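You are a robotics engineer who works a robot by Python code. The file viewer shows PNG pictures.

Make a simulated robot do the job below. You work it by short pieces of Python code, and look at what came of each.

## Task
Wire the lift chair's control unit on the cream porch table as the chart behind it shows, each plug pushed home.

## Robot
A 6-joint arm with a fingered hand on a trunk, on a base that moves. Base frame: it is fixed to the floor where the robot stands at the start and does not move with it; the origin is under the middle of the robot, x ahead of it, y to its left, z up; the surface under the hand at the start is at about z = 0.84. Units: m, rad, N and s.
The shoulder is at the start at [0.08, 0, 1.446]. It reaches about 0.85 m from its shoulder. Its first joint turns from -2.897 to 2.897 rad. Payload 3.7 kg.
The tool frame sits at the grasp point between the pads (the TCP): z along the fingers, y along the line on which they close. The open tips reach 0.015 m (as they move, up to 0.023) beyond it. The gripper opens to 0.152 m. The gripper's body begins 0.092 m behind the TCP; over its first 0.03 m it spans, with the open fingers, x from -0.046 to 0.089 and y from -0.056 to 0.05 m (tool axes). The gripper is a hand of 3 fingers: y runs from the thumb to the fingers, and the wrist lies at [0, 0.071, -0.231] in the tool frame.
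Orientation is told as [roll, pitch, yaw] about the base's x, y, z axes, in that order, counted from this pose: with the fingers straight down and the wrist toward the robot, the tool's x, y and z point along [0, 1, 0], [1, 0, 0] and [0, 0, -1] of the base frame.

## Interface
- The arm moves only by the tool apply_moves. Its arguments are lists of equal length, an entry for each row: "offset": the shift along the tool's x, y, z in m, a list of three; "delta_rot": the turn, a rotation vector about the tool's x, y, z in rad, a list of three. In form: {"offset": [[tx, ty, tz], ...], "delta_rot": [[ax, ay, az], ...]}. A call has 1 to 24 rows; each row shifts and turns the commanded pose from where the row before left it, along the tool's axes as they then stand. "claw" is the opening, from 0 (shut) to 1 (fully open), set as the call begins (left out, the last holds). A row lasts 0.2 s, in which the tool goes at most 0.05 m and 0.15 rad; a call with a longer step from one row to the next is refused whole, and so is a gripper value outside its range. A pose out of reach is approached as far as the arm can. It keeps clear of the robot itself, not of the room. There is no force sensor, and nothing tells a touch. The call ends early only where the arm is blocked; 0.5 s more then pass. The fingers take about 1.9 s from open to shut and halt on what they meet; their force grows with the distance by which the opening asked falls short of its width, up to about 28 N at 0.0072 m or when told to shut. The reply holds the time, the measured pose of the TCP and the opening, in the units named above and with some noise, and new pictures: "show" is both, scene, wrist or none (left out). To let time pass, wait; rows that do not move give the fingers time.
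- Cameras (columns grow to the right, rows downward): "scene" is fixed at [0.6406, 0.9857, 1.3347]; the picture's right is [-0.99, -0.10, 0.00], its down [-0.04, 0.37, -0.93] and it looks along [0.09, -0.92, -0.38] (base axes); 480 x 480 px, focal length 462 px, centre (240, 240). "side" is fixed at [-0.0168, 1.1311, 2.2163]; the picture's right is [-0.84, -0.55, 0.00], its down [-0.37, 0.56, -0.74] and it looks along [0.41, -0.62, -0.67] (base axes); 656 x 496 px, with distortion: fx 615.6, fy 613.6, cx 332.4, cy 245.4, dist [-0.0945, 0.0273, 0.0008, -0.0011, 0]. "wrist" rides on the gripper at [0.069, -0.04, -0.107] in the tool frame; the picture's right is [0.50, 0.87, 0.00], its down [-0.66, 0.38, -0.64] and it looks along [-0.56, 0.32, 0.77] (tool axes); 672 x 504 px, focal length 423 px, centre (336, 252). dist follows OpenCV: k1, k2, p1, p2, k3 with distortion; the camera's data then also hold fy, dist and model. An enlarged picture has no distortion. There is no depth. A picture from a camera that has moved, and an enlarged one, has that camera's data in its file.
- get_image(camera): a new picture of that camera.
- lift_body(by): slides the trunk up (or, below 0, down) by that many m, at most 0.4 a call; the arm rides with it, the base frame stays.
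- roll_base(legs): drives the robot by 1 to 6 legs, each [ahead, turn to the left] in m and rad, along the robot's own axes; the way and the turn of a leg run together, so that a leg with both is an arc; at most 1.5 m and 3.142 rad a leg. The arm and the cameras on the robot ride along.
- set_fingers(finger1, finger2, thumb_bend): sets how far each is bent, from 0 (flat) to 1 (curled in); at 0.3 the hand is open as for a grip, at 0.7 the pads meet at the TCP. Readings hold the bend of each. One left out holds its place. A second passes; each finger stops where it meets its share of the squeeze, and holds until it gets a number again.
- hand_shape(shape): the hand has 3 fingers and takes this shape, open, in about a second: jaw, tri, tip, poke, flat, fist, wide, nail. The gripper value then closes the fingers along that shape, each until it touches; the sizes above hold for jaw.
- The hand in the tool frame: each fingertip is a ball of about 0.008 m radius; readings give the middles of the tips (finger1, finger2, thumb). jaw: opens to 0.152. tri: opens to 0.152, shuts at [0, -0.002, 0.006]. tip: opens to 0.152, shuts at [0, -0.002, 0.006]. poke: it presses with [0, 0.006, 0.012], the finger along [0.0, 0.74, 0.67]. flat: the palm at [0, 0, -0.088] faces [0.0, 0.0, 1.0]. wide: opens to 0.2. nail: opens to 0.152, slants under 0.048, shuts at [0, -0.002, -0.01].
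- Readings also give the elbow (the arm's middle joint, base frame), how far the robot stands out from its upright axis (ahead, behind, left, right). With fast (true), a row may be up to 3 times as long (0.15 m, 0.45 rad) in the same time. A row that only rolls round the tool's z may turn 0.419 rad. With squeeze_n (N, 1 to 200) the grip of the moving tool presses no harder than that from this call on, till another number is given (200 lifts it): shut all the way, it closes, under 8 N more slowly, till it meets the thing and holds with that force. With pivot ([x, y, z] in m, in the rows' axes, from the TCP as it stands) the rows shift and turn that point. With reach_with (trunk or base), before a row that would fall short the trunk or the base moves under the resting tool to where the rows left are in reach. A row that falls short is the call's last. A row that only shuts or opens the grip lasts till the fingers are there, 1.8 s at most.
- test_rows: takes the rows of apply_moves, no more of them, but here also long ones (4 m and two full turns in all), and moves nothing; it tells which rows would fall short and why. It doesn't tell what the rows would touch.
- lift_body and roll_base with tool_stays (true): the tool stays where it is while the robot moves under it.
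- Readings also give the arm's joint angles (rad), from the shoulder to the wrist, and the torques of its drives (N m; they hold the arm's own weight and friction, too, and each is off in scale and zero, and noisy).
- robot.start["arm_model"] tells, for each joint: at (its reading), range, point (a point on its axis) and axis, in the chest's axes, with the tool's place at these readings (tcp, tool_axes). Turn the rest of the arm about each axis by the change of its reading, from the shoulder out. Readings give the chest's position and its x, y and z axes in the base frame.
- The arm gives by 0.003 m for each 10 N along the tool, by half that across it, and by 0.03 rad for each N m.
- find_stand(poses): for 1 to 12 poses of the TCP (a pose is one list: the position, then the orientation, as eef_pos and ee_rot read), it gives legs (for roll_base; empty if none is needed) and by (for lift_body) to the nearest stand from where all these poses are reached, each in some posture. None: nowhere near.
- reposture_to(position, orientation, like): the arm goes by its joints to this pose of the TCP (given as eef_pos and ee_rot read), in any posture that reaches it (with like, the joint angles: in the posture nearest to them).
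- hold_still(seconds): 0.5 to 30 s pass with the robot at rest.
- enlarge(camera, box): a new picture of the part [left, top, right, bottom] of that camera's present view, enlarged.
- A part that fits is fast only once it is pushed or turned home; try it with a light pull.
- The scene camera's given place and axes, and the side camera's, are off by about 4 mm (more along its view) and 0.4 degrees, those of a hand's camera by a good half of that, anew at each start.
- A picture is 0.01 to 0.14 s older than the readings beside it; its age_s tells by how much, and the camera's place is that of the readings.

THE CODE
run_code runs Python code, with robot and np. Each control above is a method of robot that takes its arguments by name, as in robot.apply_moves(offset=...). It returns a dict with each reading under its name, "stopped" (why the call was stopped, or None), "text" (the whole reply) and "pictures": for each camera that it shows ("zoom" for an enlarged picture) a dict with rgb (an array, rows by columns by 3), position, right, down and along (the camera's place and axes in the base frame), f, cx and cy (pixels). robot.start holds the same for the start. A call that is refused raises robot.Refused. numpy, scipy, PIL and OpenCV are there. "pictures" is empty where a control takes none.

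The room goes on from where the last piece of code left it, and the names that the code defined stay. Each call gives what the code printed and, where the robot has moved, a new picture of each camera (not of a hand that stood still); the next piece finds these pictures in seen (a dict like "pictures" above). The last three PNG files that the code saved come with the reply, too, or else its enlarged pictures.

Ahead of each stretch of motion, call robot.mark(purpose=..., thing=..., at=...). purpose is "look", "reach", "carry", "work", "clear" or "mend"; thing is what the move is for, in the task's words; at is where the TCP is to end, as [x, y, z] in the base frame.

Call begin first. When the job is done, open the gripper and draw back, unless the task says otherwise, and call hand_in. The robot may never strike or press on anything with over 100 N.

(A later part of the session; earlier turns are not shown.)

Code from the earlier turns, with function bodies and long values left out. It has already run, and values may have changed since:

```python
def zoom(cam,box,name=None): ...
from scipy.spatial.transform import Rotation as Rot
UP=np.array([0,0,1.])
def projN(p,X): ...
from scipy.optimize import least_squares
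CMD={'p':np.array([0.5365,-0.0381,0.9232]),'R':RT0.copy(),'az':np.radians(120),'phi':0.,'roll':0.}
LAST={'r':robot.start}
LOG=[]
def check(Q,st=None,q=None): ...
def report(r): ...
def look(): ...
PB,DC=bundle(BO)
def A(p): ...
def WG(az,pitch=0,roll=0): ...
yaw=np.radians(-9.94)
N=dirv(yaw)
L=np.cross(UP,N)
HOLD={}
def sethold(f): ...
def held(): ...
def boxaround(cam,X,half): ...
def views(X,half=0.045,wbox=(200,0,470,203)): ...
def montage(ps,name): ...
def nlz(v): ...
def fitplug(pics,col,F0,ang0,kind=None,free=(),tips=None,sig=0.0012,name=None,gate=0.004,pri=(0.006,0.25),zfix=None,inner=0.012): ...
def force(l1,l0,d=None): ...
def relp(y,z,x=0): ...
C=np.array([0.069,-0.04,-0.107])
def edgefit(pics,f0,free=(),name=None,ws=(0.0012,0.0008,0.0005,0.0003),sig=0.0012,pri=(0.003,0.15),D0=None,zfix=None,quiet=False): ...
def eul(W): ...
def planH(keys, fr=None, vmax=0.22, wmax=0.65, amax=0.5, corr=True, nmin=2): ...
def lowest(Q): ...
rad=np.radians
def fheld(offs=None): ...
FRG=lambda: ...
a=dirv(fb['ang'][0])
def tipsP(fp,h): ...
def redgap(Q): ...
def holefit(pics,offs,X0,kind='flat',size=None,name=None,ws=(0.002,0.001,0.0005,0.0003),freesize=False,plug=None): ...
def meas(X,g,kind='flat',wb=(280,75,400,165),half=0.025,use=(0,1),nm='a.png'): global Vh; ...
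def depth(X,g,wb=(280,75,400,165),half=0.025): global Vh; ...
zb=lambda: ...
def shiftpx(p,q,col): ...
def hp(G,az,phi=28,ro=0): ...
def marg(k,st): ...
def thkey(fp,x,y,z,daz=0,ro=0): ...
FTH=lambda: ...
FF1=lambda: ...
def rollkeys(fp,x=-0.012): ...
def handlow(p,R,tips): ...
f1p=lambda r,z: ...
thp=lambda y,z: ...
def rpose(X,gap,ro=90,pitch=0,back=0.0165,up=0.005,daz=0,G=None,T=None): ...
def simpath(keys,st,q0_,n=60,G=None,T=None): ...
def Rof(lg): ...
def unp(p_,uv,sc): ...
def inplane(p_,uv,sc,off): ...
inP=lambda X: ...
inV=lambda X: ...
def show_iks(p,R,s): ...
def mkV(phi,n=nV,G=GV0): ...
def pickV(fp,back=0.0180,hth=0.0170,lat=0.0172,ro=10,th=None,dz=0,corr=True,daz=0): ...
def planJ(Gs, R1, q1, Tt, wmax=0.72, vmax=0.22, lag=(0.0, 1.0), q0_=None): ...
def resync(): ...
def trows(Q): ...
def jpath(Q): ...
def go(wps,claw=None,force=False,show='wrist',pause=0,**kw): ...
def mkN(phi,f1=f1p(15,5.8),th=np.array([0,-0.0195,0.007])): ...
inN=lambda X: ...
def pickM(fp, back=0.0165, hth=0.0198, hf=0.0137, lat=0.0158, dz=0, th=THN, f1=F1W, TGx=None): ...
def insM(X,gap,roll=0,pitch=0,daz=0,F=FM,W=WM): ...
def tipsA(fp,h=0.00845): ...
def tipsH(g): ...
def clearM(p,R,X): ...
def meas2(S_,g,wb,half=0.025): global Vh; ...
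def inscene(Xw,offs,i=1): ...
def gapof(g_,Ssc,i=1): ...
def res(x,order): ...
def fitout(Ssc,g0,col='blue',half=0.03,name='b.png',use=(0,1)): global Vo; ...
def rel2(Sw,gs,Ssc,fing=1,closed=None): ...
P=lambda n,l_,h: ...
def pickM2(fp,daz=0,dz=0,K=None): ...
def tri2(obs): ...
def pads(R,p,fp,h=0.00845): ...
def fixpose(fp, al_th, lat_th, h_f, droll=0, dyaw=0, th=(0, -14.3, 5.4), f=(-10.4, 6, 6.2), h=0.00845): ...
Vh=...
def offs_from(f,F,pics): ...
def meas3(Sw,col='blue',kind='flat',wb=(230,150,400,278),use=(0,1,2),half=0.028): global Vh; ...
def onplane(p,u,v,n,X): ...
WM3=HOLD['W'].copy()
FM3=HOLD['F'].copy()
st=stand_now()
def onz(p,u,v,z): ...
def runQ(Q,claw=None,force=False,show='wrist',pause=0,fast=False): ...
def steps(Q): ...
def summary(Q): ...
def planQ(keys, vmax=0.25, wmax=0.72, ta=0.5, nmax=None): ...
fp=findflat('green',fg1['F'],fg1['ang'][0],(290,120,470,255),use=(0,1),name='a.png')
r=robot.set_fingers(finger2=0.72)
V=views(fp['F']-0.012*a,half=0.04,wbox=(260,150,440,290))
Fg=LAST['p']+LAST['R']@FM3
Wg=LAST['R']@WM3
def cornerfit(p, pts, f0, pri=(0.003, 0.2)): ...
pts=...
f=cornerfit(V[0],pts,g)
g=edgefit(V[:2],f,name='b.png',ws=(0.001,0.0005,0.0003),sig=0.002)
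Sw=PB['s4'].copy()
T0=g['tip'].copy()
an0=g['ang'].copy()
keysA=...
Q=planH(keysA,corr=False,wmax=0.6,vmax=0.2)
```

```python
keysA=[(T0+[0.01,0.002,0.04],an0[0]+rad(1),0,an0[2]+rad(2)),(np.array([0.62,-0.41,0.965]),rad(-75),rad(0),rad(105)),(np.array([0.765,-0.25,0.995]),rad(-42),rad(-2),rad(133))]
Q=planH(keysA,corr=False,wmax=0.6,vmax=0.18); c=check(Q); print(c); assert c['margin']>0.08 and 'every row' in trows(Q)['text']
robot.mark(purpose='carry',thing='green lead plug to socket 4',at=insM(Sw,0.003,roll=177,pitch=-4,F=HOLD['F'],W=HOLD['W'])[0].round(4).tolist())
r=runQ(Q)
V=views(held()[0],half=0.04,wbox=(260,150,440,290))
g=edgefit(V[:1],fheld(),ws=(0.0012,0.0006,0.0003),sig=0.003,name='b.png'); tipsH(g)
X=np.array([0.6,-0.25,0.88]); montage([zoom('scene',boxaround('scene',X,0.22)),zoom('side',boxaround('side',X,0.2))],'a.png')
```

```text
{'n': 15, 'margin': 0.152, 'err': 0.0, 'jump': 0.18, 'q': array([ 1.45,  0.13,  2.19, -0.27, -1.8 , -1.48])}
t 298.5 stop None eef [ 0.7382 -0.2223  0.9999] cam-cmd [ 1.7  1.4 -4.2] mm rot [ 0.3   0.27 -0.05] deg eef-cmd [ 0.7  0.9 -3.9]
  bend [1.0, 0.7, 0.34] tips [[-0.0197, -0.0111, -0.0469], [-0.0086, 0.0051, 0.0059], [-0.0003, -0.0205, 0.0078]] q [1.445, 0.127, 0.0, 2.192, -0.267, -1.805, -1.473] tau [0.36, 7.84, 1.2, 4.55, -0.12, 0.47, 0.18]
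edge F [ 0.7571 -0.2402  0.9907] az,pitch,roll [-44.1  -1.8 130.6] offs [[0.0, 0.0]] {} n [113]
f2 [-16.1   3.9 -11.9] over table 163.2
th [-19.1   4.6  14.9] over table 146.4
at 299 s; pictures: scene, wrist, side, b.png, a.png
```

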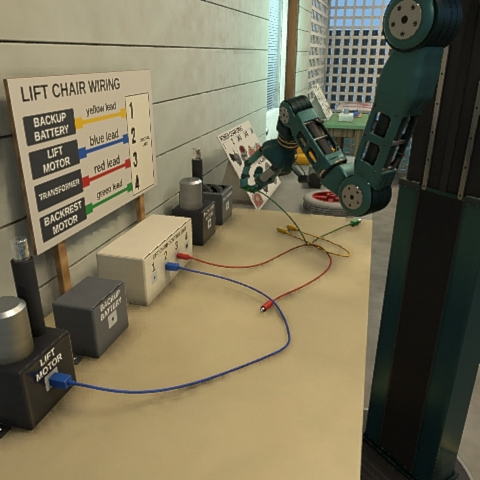

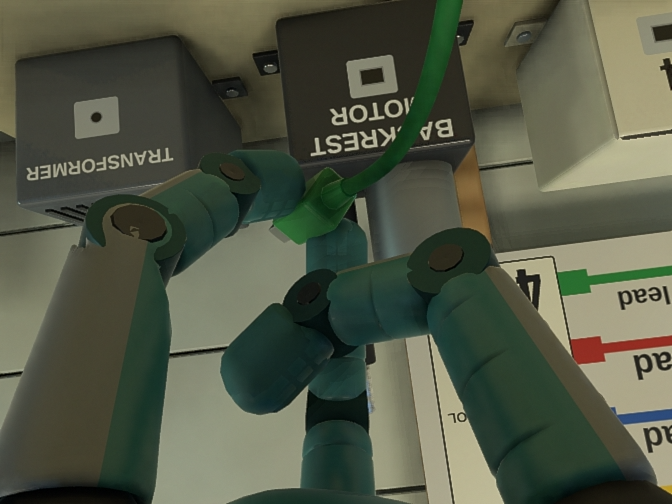

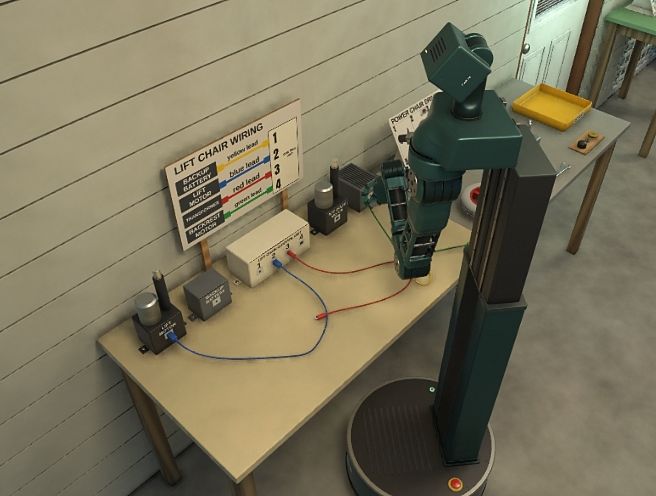

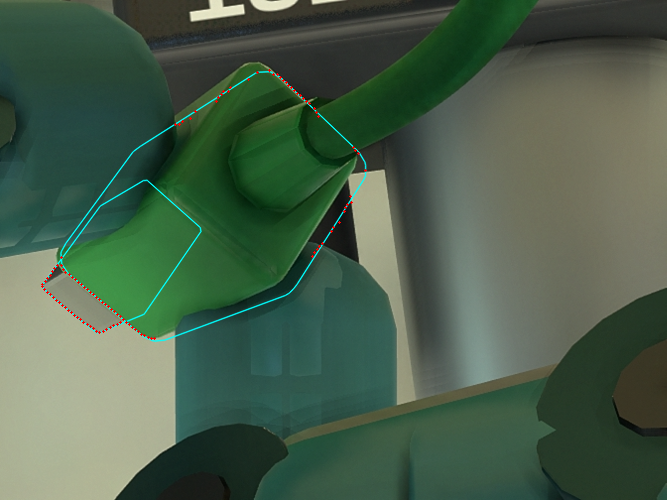

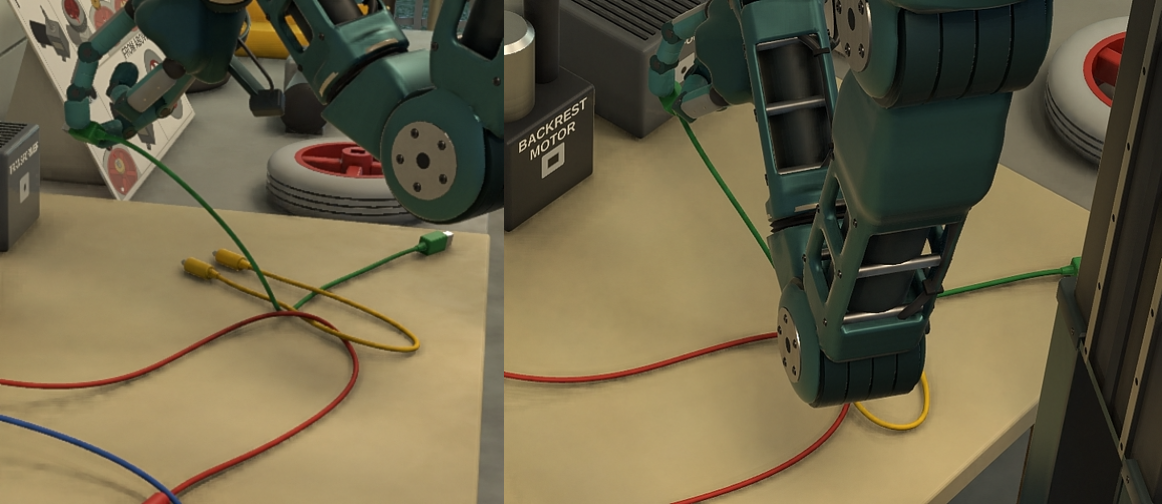

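```python
pts=[((13,5.2,3.3),(44,285)),((13,5.2,-3.3),(95,328)),((-0.5,8,6.6),(58,254)),((-0.5,8,-6.6),(150,338)),((-27.5,8,6.6),(165,180)),((-27.5,8,-6.6),(276,280)),((-27.5,-8,6.6),(252,64)),((-27.5,-8,-6.6),(355,160))]
f=cornerfit(V[0],pts,fheld(),pri=(0.001,0.2)); f['offs']=np.zeros((1,3))
g=edgefit(V[:1],f,name='b.png',ws=(0.0006,0.0003),pri=(0.001,np.array([0.03,0.03,0.03]))); tipsH(g); sethold(g); print(HOLD['F'],np.degrees(Rot.from_matrix(WM3.T@HOLD['W']).as_rotvec()))
CMD['p']=CMD['p']+np.array([0.001,0.001,-0.002])
for ro,pi_ in ((178,-3),(177,-4)):
    p,R=insM(Sw,-0.005,roll=ro,pitch=pi_,F=HOLD['F'],W=HOLD['W']); print(ro,pi_,clearM(p,R,Sw))
Xa=Sw-0.011*N+0.004*UP
keysB=[(Sw-0.04*N+0.015*L+0.09*UP,yaw+rad(4),rad(-3),rad(168)),(Sw-0.022*N+0.006*L+0.025*UP,yaw,rad(-4),rad(176)),(Xa,yaw,rad(-4),rad(177.5))]
Q=planH(keysB,corr=False,wmax=0.55,vmax=0.15); summary(Q)
```

```text
[ 0.7586 -0.2408  0.99  ] [-41.9  -0.5 132.1] [ 0.7  0.5 -0.6 -0.5 -1.6  0.7  0.1  0.8 -1.1  0.7 -0.5  1.   1.3 -1.9
  1.8 -1. ]
edge F [ 0.757  -0.2404  0.9904] az,pitch,roll [-42.5  -0.3 131.2] offs [[-0.0, -0.0]] {} n [148]
f2 [-15.7   3.8 -12.9] over table 163.2
th [-19.7   4.9  13.8] over table 146.4
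[-0.0171 -0.0075  0.0199] [0.7028 7.4428 3.0214]
178 -3 knuckle/palm 9.2 cam 13.4 wrist 127.0 hand-face 40.2
177 -4 knuckle/palm 11.2 cam 17.7 wrist 132.8 hand-face 40.6
13 {'n': 13, 'margin': 0.179, 'err': 0.0, 'jump': 0.16, 'q': array([ 1.4 ,  0.18,  1.43,  0.62, -1.47, -1.67])} max step (np.float64(0.0299), np.float64(0.11))
low [157. 154. 150. 145. 140. 135. 128. 120. 109.  81.  50.  23.  15.]
face [134. 134. 130. 124. 118. 110. 102.  92.  81.  74.  71.  62.  57.]
j2 min 0.07 j6 min -1.83
every row is in reach
fingertips at the
at 299 s; pictures: scene, wrist, side, b.png
```

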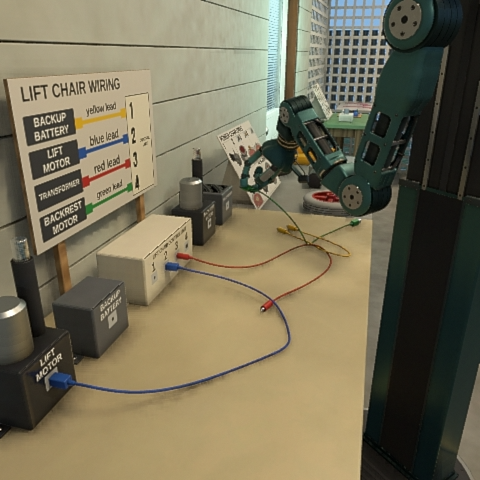

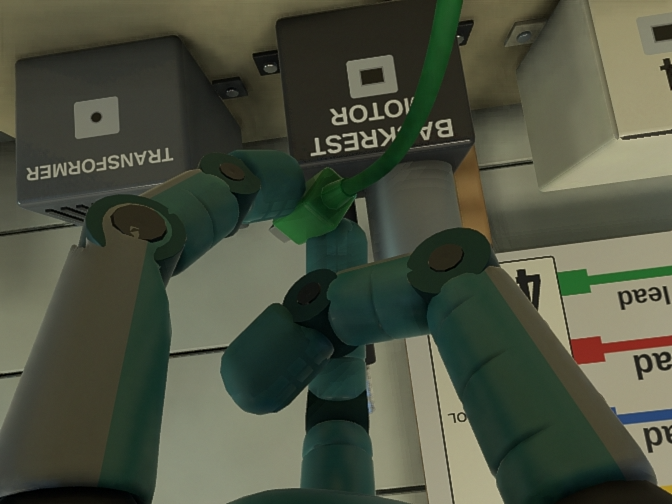

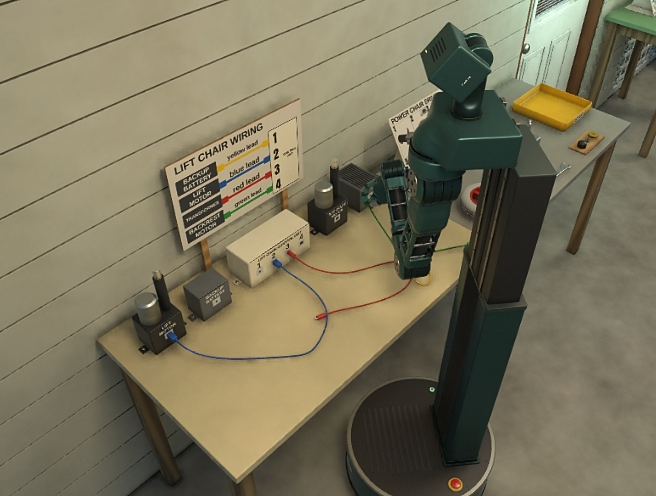

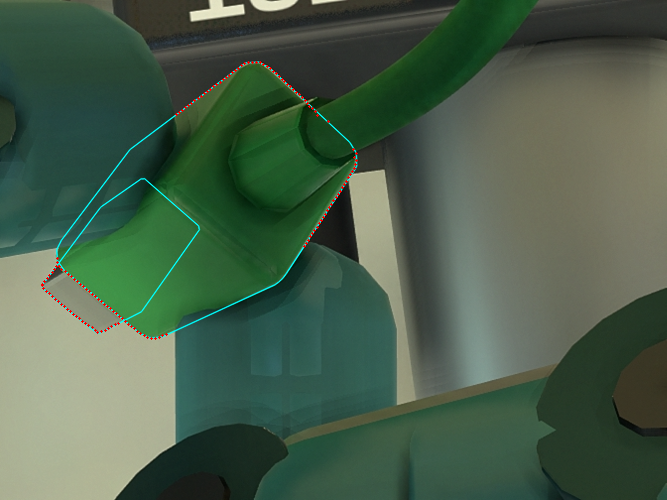

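```python
r=runQ(Q)
g,S=meas3(Sw,col='green')
```

```text
t 302.4 stop None eef [ 0.8285 -0.0469  0.9022] cam-cmd [-0.5 -0.8  0.8] mm rot [ 0.25  0.37 -0.08] deg eef-cmd [ 1.1 -1.8  0.2]
  bend [1.0, 0.71, 0.34] tips [[-0.0197, -0.0111, -0.0469], [-0.0061, 0.0035, 0.0046], [-0.0003, -0.0205, 0.0078]] q [1.403, 0.173, 0.0, 1.442, 0.613, -1.487, -1.658] tau [-0.99, 8.08, 1.07, 5.56, 0.61, 0.03, 0.21]
fit F [ 0.8514 -0.0461  0.8903] az,pitch,roll [ -7.3  -3.2 176.2] offs [[0.0, -0.0], [-0.5, 0.4]] {} n [236, 179] ok True
edge F [ 0.85   -0.0468  0.8924] az,pitch,roll [ -6.9  -3.3 175.4] offs [[-0.0, -0.0], [1.6, -2.1], [1.2, -1.1]] {} n [106, 173, 177]
hole [ 0.8749 -0.048   0.8903] size [13.09  8.98] n [25, 56, 56]
hole - tip [11.78  2.39 -1.44]
f2 [-16.2   1.6 -12.6] over table 67.3
th [-18.    1.2  12.2] over table 42.7
at 303 s; pictures: scene, wrist, side, b.png, a.png
```

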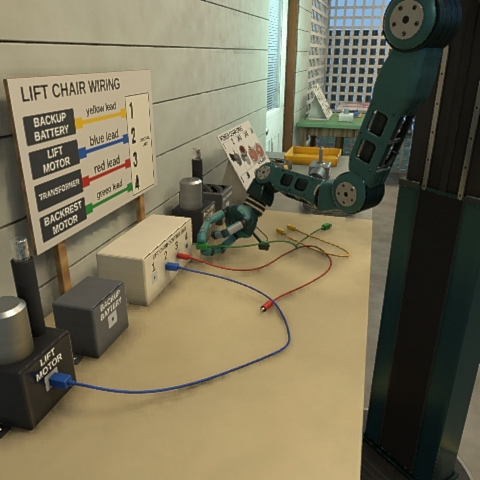

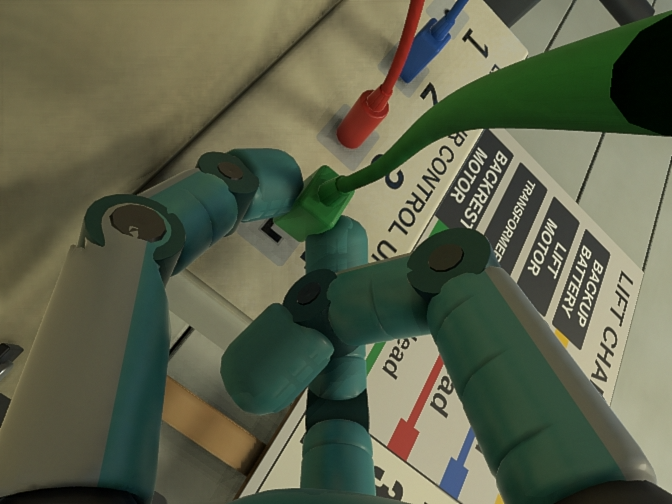

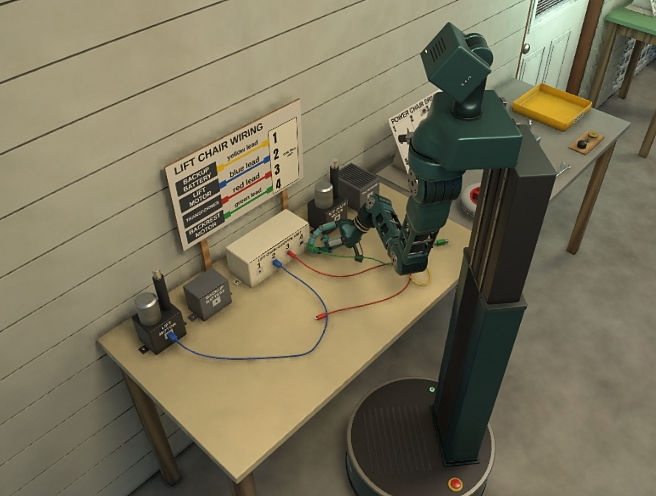

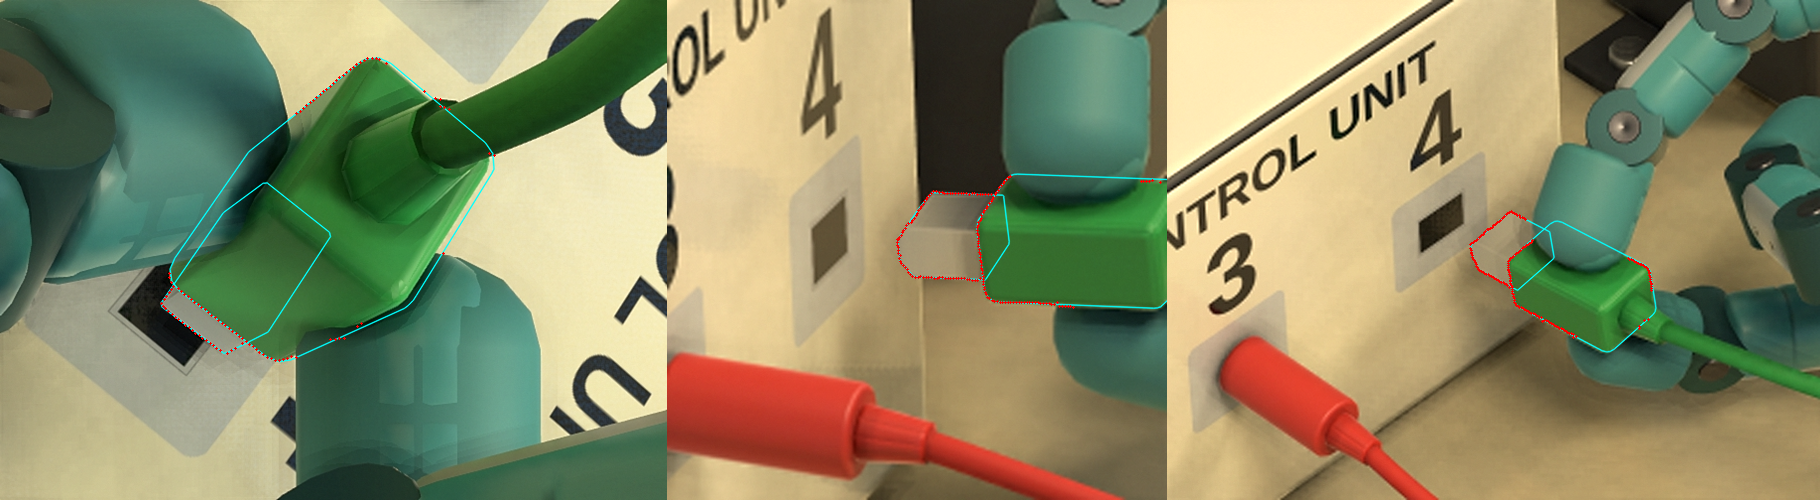

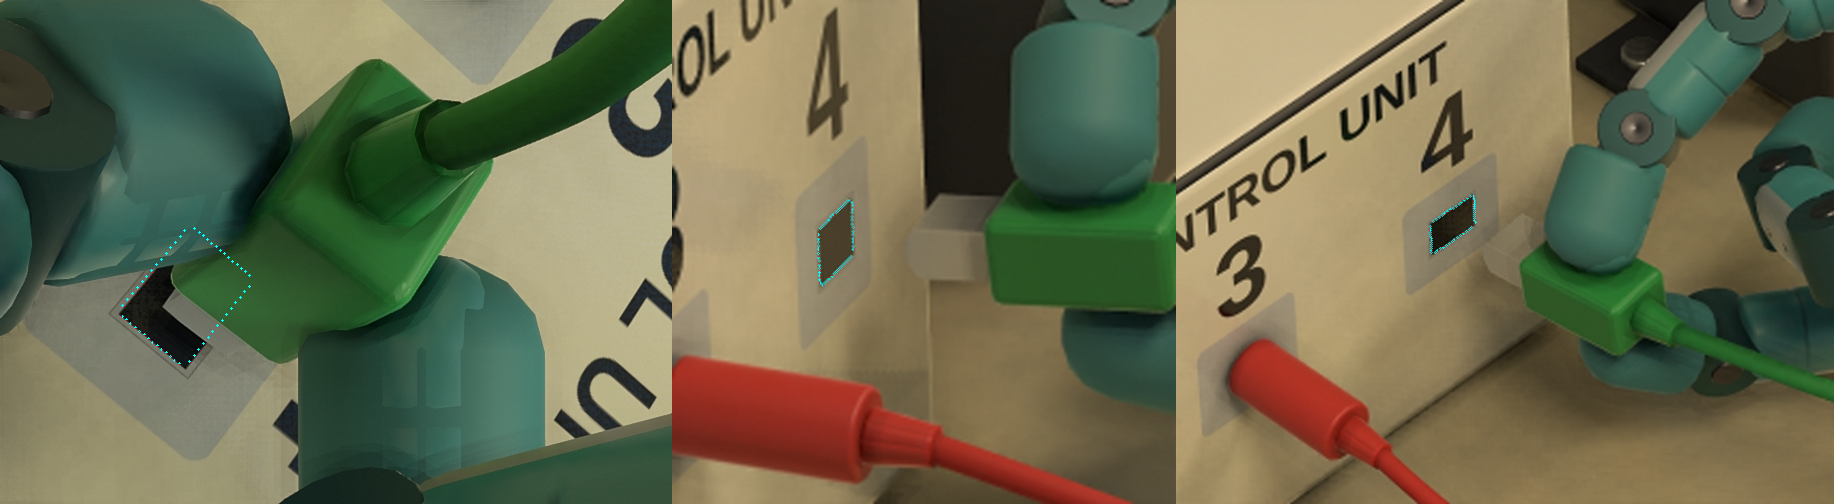

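```python
pts=[((13,5.2,3.3),(164,302)),((13,5.2,-3.3),(222,350)),((-0.5,8,6.6),(172,272)),((-0.5,8,-6.6),(277,358)),((-27.5,8,6.6),(272,190)),((-27.5,8,-6.6),(398,305)),((-27.5,-8,6.6),(372,60)),((-27.5,-8,-6.6),(486,162))]
f=cornerfit(Vh[0],pts,g,pri=(0.001,0.2)); f['offs']=g['offs']
g=edgefit(Vh,f,ws=(0.0008,0.0005,0.0003),sig=0.003,name='b.png')
S=holefit(Vh,g['offs'],S,size=(0.00653,0.00457),plug=g); print('hole - tip',nlz(S-g['tip']).round(2)); tipsH(g); Ssc=inscene(S,g['offs'])
Cw=LAST['p']+LAST['R']@C
montage([zoom('scene',boxaround('scene',Cw,0.12)),zoom('side',boxaround('side',Cw,0.1))],'a.png')
```

```text
[ 0.8524 -0.046   0.8927] [ -6.5  -2.4 177.8] [ 0.9  0.5 -0.7 -1.1 -1.8  0.5 -0.2  1.6 -1.4  1.6 -0.5  0.1  0.9 -2.3
  2.8 -0.8]
edge F [ 0.8523 -0.0462  0.8925] az,pitch,roll [ -7.3  -2.9 176.2] offs [[-0.0, -0.0], [1.7, -1.9], [1.6, -0.3]] {} n [154, 115, 134]
hole [ 0.8749 -0.0481  0.8902] size [13.    9.04] n [21, 56, 26]
hole - tip [ 9.59  1.42 -1.69]
f2 [-18.2   2.3 -12.5] over table 67.3
th [-20.3   2.4  12.3] over table 42.7
at 303 s; pictures: b.png, a.png
```

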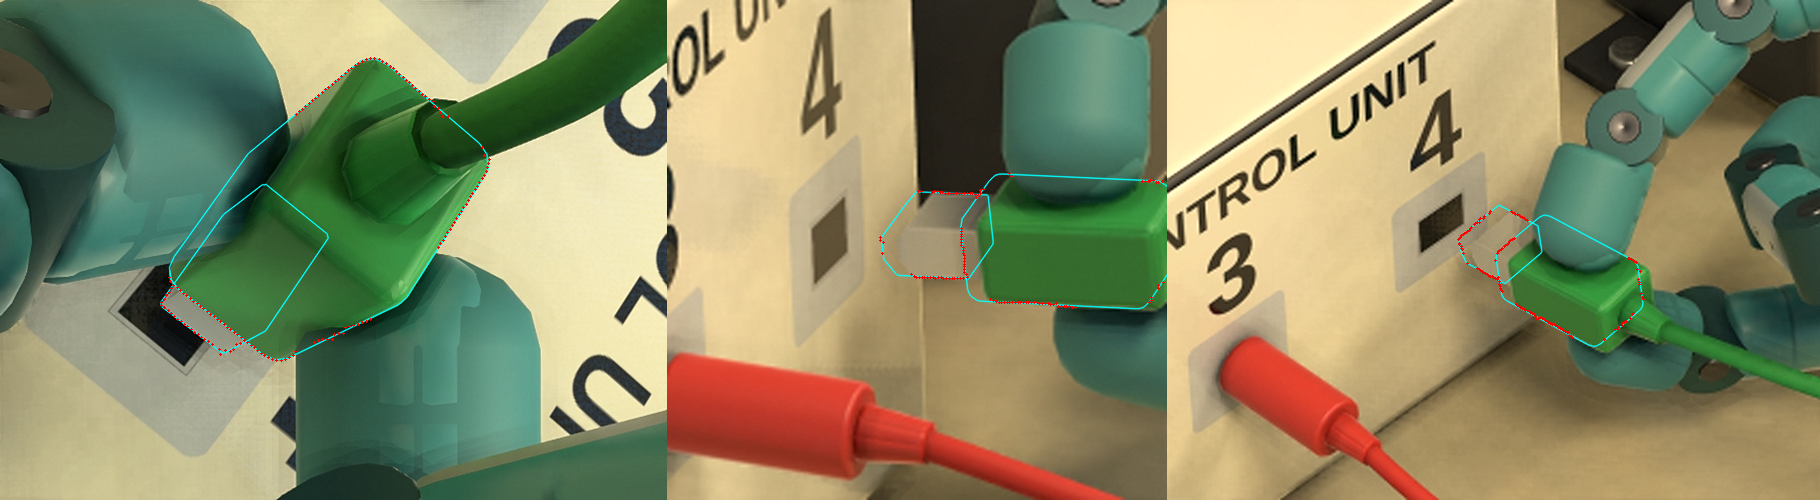

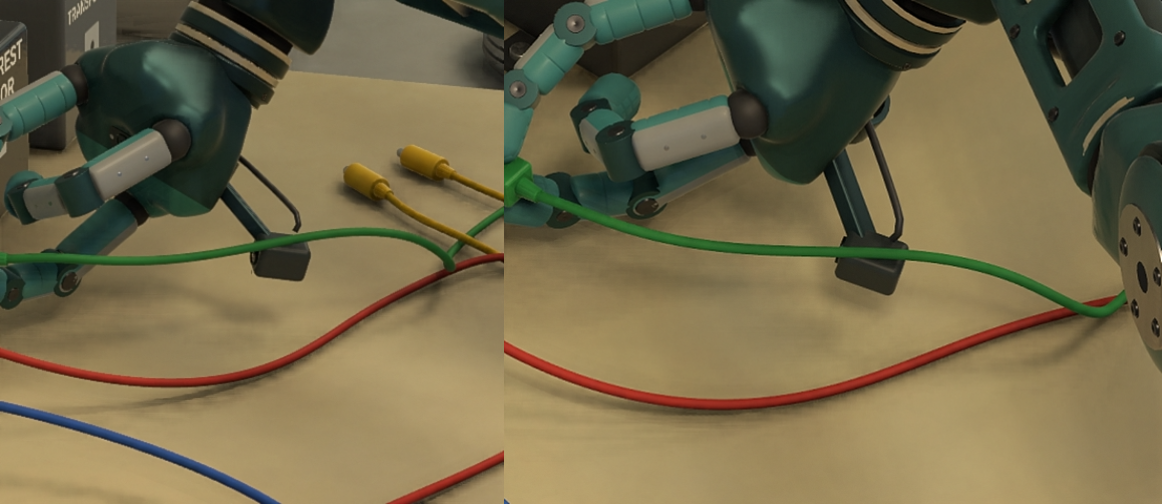

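```python
def joint(P_,gw,col,Sw,kind='flat'):
    f=fitplug(P_[1:],col,gw['F'],gw['ang'],kind=kind,pri=(0.004,np.array([0.05,0.05,0.05])),gate=0.004,inner=0.006)
    g0=dict(gw); g0['offs']=offs_from(f,gw['F'],P_)
    g=edgefit(P_,g0,ws=(0.0008,0.0005,0.0003),sig=0.004,name='b.png')
    S=holefit(P_,g['offs'],Sw,kind=kind,size=(0.00653,0.00457) if kind=='flat' else (0.0033,0.0033),plug=g,name='a.png'); print('hole - tip',nlz(S-g['tip']).round(2)); tipsH(g); return g,S
g,S=joint(Vh,g,'green',S+0.002*N); Ssc=inscene(S,g['offs']); print(Ssc)
```

```text
fit F [ 0.8515 -0.0465  0.8902] az,pitch,roll [ -7.3  -3.2 176.1] offs [[0.0, -0.0], [-0.3, 0.2]] {} n [236, 179] ok True
edge F [ 0.8521 -0.0463  0.8925] az,pitch,roll [ -7.2  -2.9 175.8] offs [[-0.0, -0.0], [-0.5, -2.1], [-0.8, -1.7]] {} n [155, 176, 178]
hole [ 0.8771 -0.0476  0.8904] size [13.09  8.97] n [25, 56, 56]
hole - tip [11.8   2.4  -1.51]
f2 [-18.1   2.3 -12.5] over table 67.3
th [-20.1   2.2  12.3] over table 42.7
[ 0.8764 -0.0469  0.8885]
at 303 s; pictures: b.png, a.png
```

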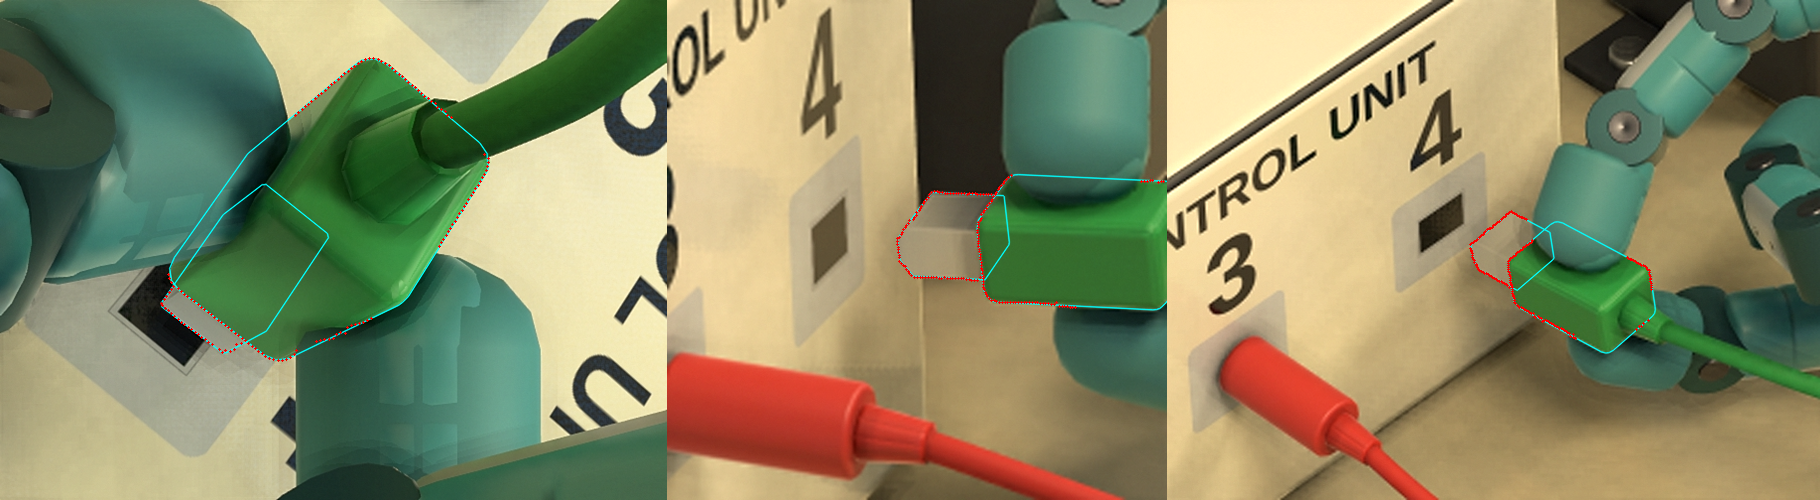

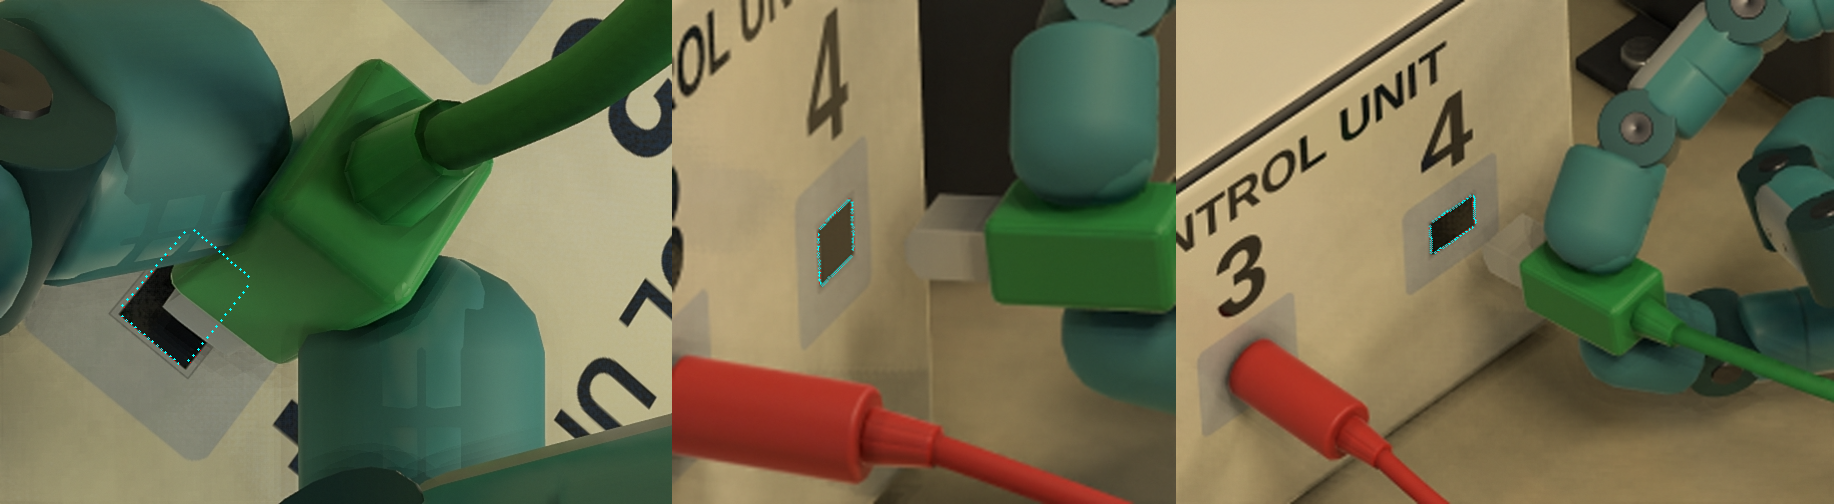

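```python
sethold(g); Sw=S.copy()
robot.mark(purpose='work',thing='green lead plug into socket 4',at=(CMD['p']+0.019*N).round(4).tolist())
Q=planH([(S-0.0018*N-0.0001*UP,yaw,rad(-3.8),rad(177.5))],corr=True,vmax=0.04,wmax=0.2); print(len(Q),lowest(Q))
r=runQ(Q); REF=LOG[-1]
g,S=meas3(Sw,col='green')
```

```text
2 [0.0139 0.0129]
t 304.1 stop None eef [ 0.8372 -0.0446  0.9024] cam-cmd [-0.6 -1.2 -0.4] mm rot [ 0.17 -0.03 -0.09] deg eef-cmd [-0.7 -1.7  1.4]
  bend [1.0, 0.71, 0.34] tips [[-0.0197, -0.0111, -0.0469], [-0.0061, 0.0035, 0.0046], [-0.0003, -0.0205, 0.0078]] q [1.384, 0.171, 0.0, 1.428, 0.625, -1.454, -1.595] tau [-0.93, 8.52, 1.13, 5.71, 0.63, 0.16, 0.22]
fit F [ 0.8615 -0.0451  0.8895] az,pitch,roll [ -9.9  -4.  177.6] offs [[0.0, -0.0], [-0.4, 0.2]] {} n [170, 177] ok True
edge F [ 0.8637 -0.0447  0.8903] az,pitch,roll [ -8.8  -3.1 177.3] offs [[-0.0, 0.0], [-2.0, -0.5], [-2.2, -0.9]] {} n [136, 196, 177]
hole [ 0.8782 -0.046   0.8893] size [13.02  9.05] n [10, 39, 27]
hole - tip [ 1.55  0.95 -0.24]
f2 [-19.2   2.9 -12.3] over table 65.0
th [-21.4   2.6  12.5] over table 40.4
at 304 s; pictures: scene, wrist, side, b.png, a.png
```

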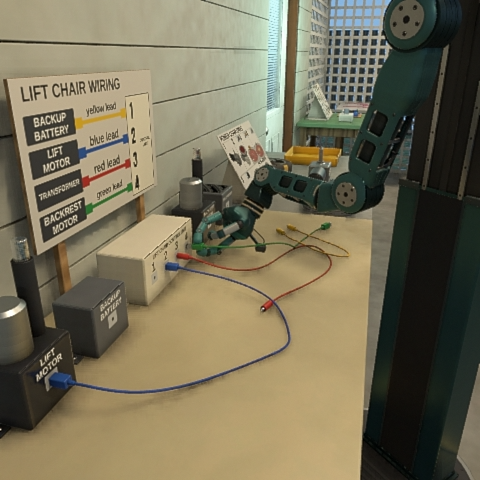

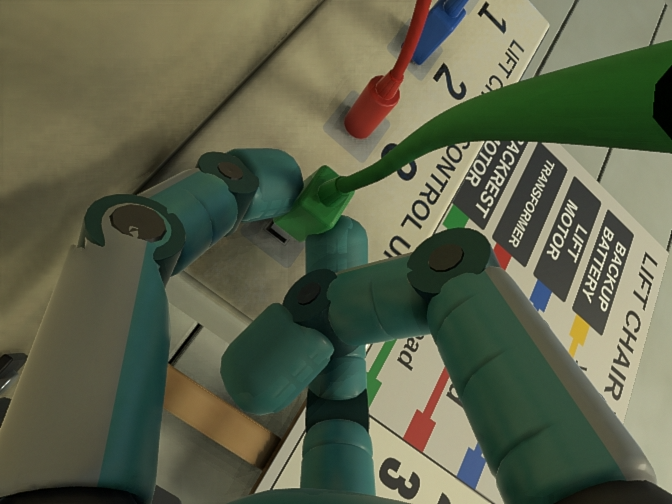

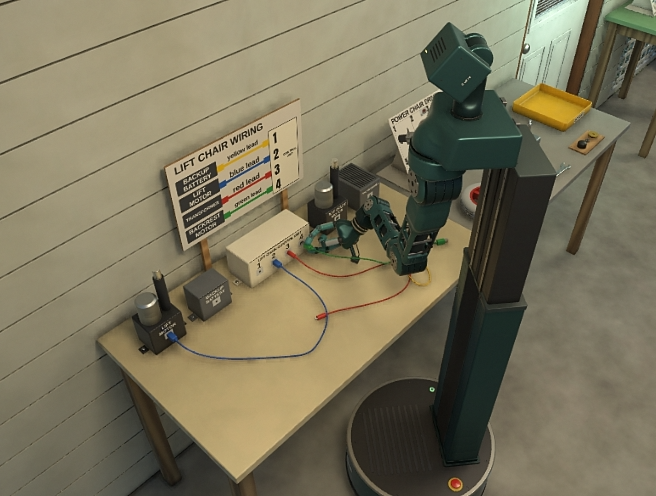

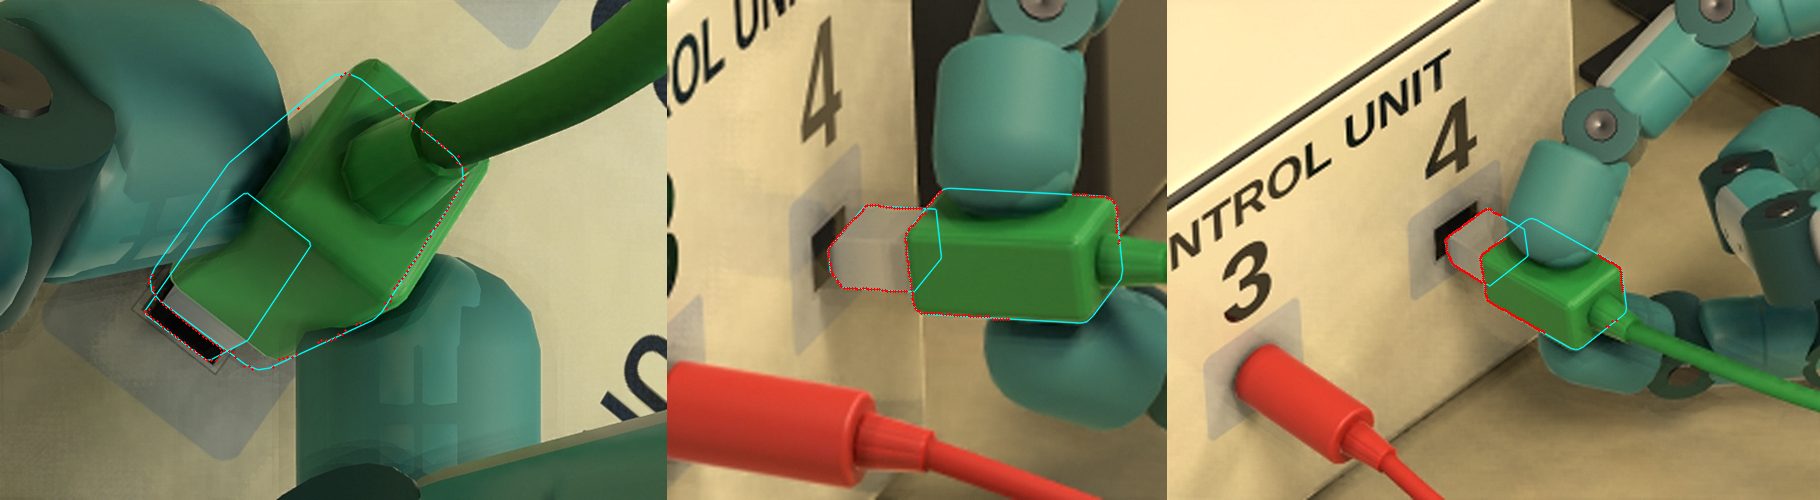

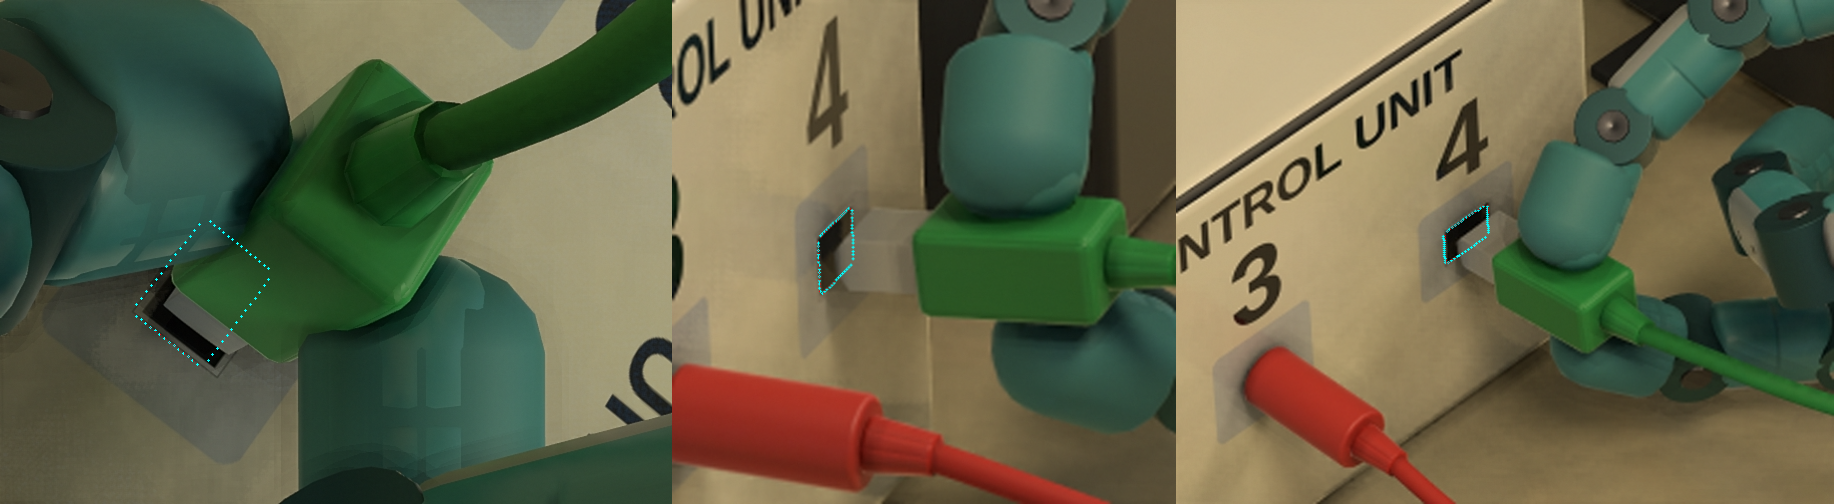

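```python
def meas3(Sw,col='blue',kind='flat',wb=(230,150,400,278),use=(0,1,2),half=0.028):
    global Vh
    look()
    Vh=[zoom('wrist',wb),zoom('scene',boxaround('scene',Sw-0.014*N,half)),zoom('side',boxaround('side',Sw-0.014*N,half))]; P_=[Vh[i] for i in use]
    gw=edgefit(P_[:1],fheld(),ws=(0.0008,0.0005,0.0003),pri=(0.001,np.array([0.03,0.03,0.03])))
    return joint(P_,gw,col,Sw,kind)
g,S=meas3(Sw,col='green')
```

```text
cam-cmd [-0.6 -1.2 -0.4] rot [ 0.17 -0.03 -0.09]
edge F [ 0.8611 -0.0453  0.8899] az,pitch,roll [ -7.8  -3.  178.1] offs [[-0.0, 0.0]] {} n [146]
fit F [ 0.8614 -0.0448  0.8897] az,pitch,roll [ -9.9  -3.9 177.9] offs [[0.0, -0.0], [-0.5, 0.3]] {} n [169, 176] ok True
edge F [ 0.8626 -0.0451  0.8899] az,pitch,roll [ -9.   -3.4 177.6] offs [[-0.0, 0.0], [-0.8, -0.3], [-1.0, -0.4]] {} n [145, 199, 179]
hole [ 0.8774 -0.0475  0.8885] size [12.99  9.03] n [0, 39, 34]
hole - tip [ 2.02 -0.01 -0.7 ]
f2 [-18.2   2.3 -12.6] over table 65.0
th [-20.3   2.2  12.2] over table 40.4
at 304 s; pictures: b.png, a.png
```

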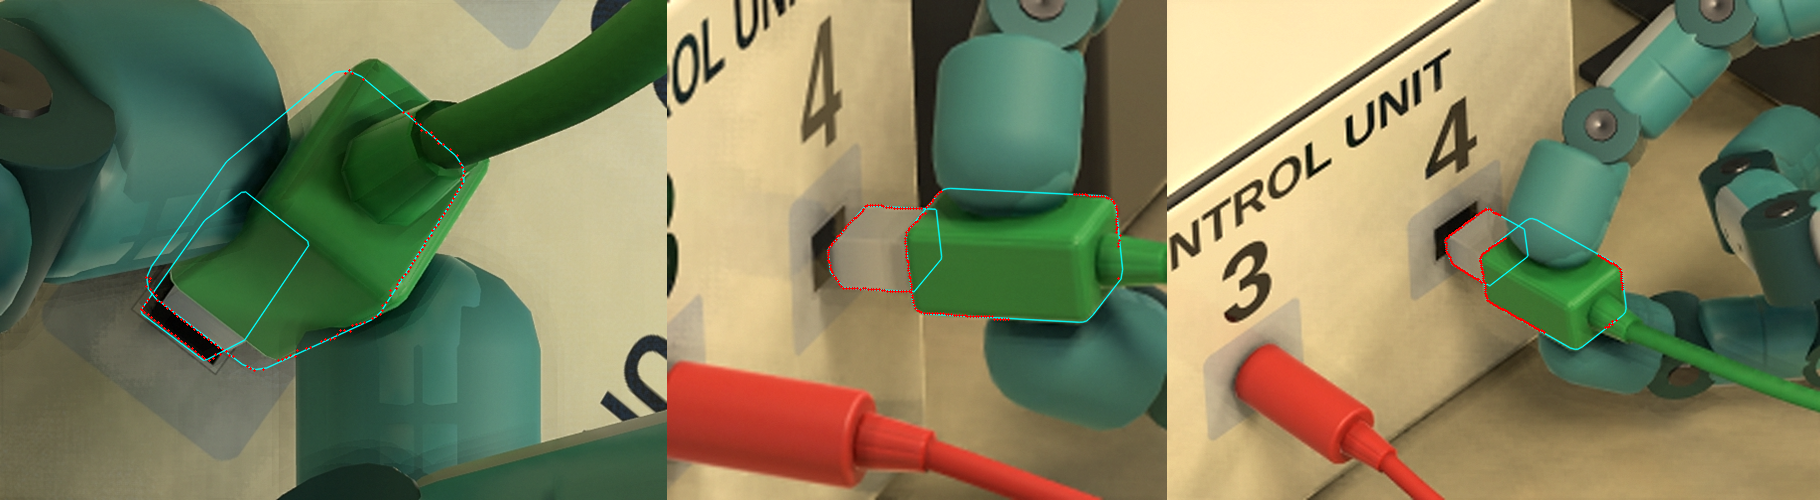

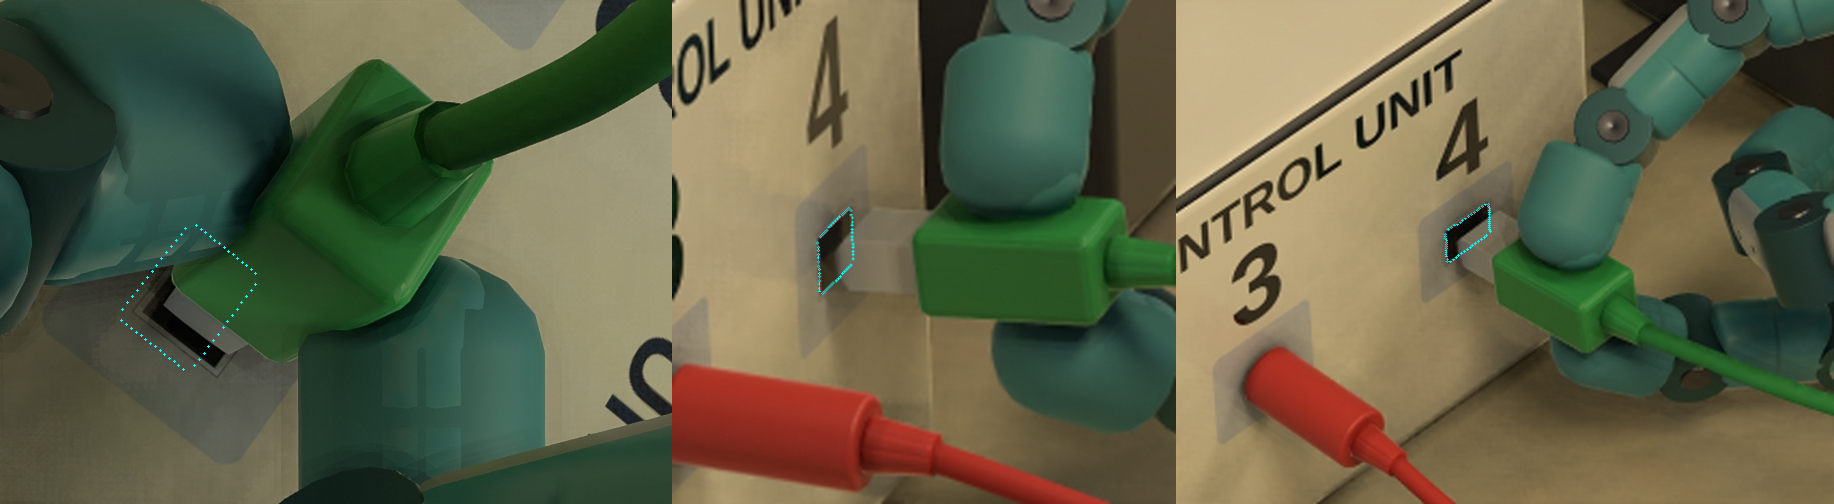

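```python
pw=robot.get_image(camera='wrist')['pictures']['wrist']; pz=zoom('wrist',(230,150,400,278))
for p_ in (pw,pz,Vh[0]): print(p_['position'],p_['along'],p_['right'],p_['f'],p_['cx'],p_['cy'])
```

```text
[ 0.7118 -0.0806  0.8786] [0.9528 0.2277 0.201 ] [-0.298   0.5736  0.763 ] 423.2 336.0 252.0
[ 0.7118 -0.0806  0.8786] [0.9528 0.2277 0.201 ] [-0.298   0.5736  0.763 ] 1666.4 418.7 401.6
[ 0.7118 -0.0806  0.8786] [0.9528 0.2277 0.201 ] [-0.298   0.5736  0.763 ] 1666.4 418.7 401.6
at 304 s; pictures: 1078_zoom.png
```

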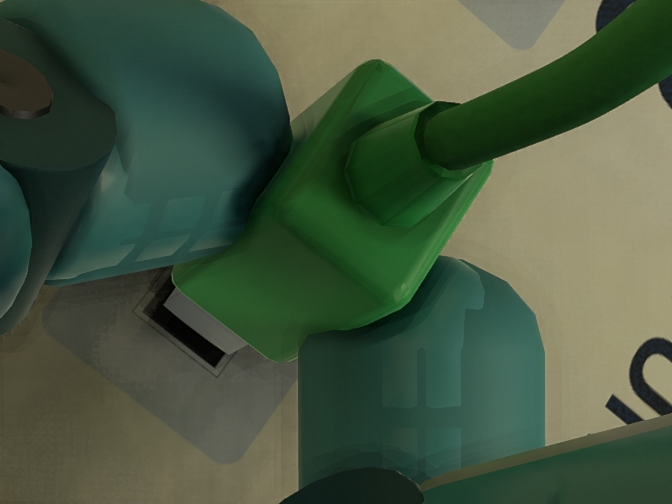

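```python
f0=fheld(); f=cornerfit(Vh[0],pts,f0,pri=(0.002,0.03)); f['offs']=np.zeros((1,3))
gw=edgefit(Vh[:1],f,ws=(0.0006,0.0003),pri=(0.001,np.array([0.02,0.02,0.02])))
g,S=joint(Vh,gw,'green',gw['tip']+0.002*N); sethold(g); Sw=S.copy(); Ssc=inscene(S,g['offs']); print(Ssc)
```

```text
[ 0.8665 -0.0421  0.8914] [-10.   -3.1 179.1] [ 1.   0.7 -0.9 -1.3 -1.3  0.6 -0.2  1.1 -0.5  1.7 -0.4 -0.7  0.6 -1.2
  1.6 -0.7]
edge F [ 0.8632 -0.0429  0.8911] az,pitch,roll [ -9.7  -3.2 178. ] offs [[-0.0, -0.0]] {} n [163]
fit F [ 0.8613 -0.0442  0.8899] az,pitch,roll [-10.   -3.9 177.8] offs [[0.0, -0.0], [-0.8, 0.5]] {} n [169, 176] ok True
edge F [ 0.8629 -0.043   0.891 ] az,pitch,roll [ -9.5  -3.3 177.6] offs [[-0.0, 0.0], [-1.6, -0.6], [-2.6, -0.2]] {} n [162, 195, 178]
hole [ 0.8777 -0.0454  0.8896] size [13.    9.04] n [14, 39, 34]
hole - tip [ 2.04  0.06 -0.73]
f2 [-18.1   4.6 -11.5] over table 65.0
th [-20.2   4.5  13.4] over table 40.4
[ 0.8761 -0.0454  0.889 ]
at 304 s; pictures: b.png, a.png
```

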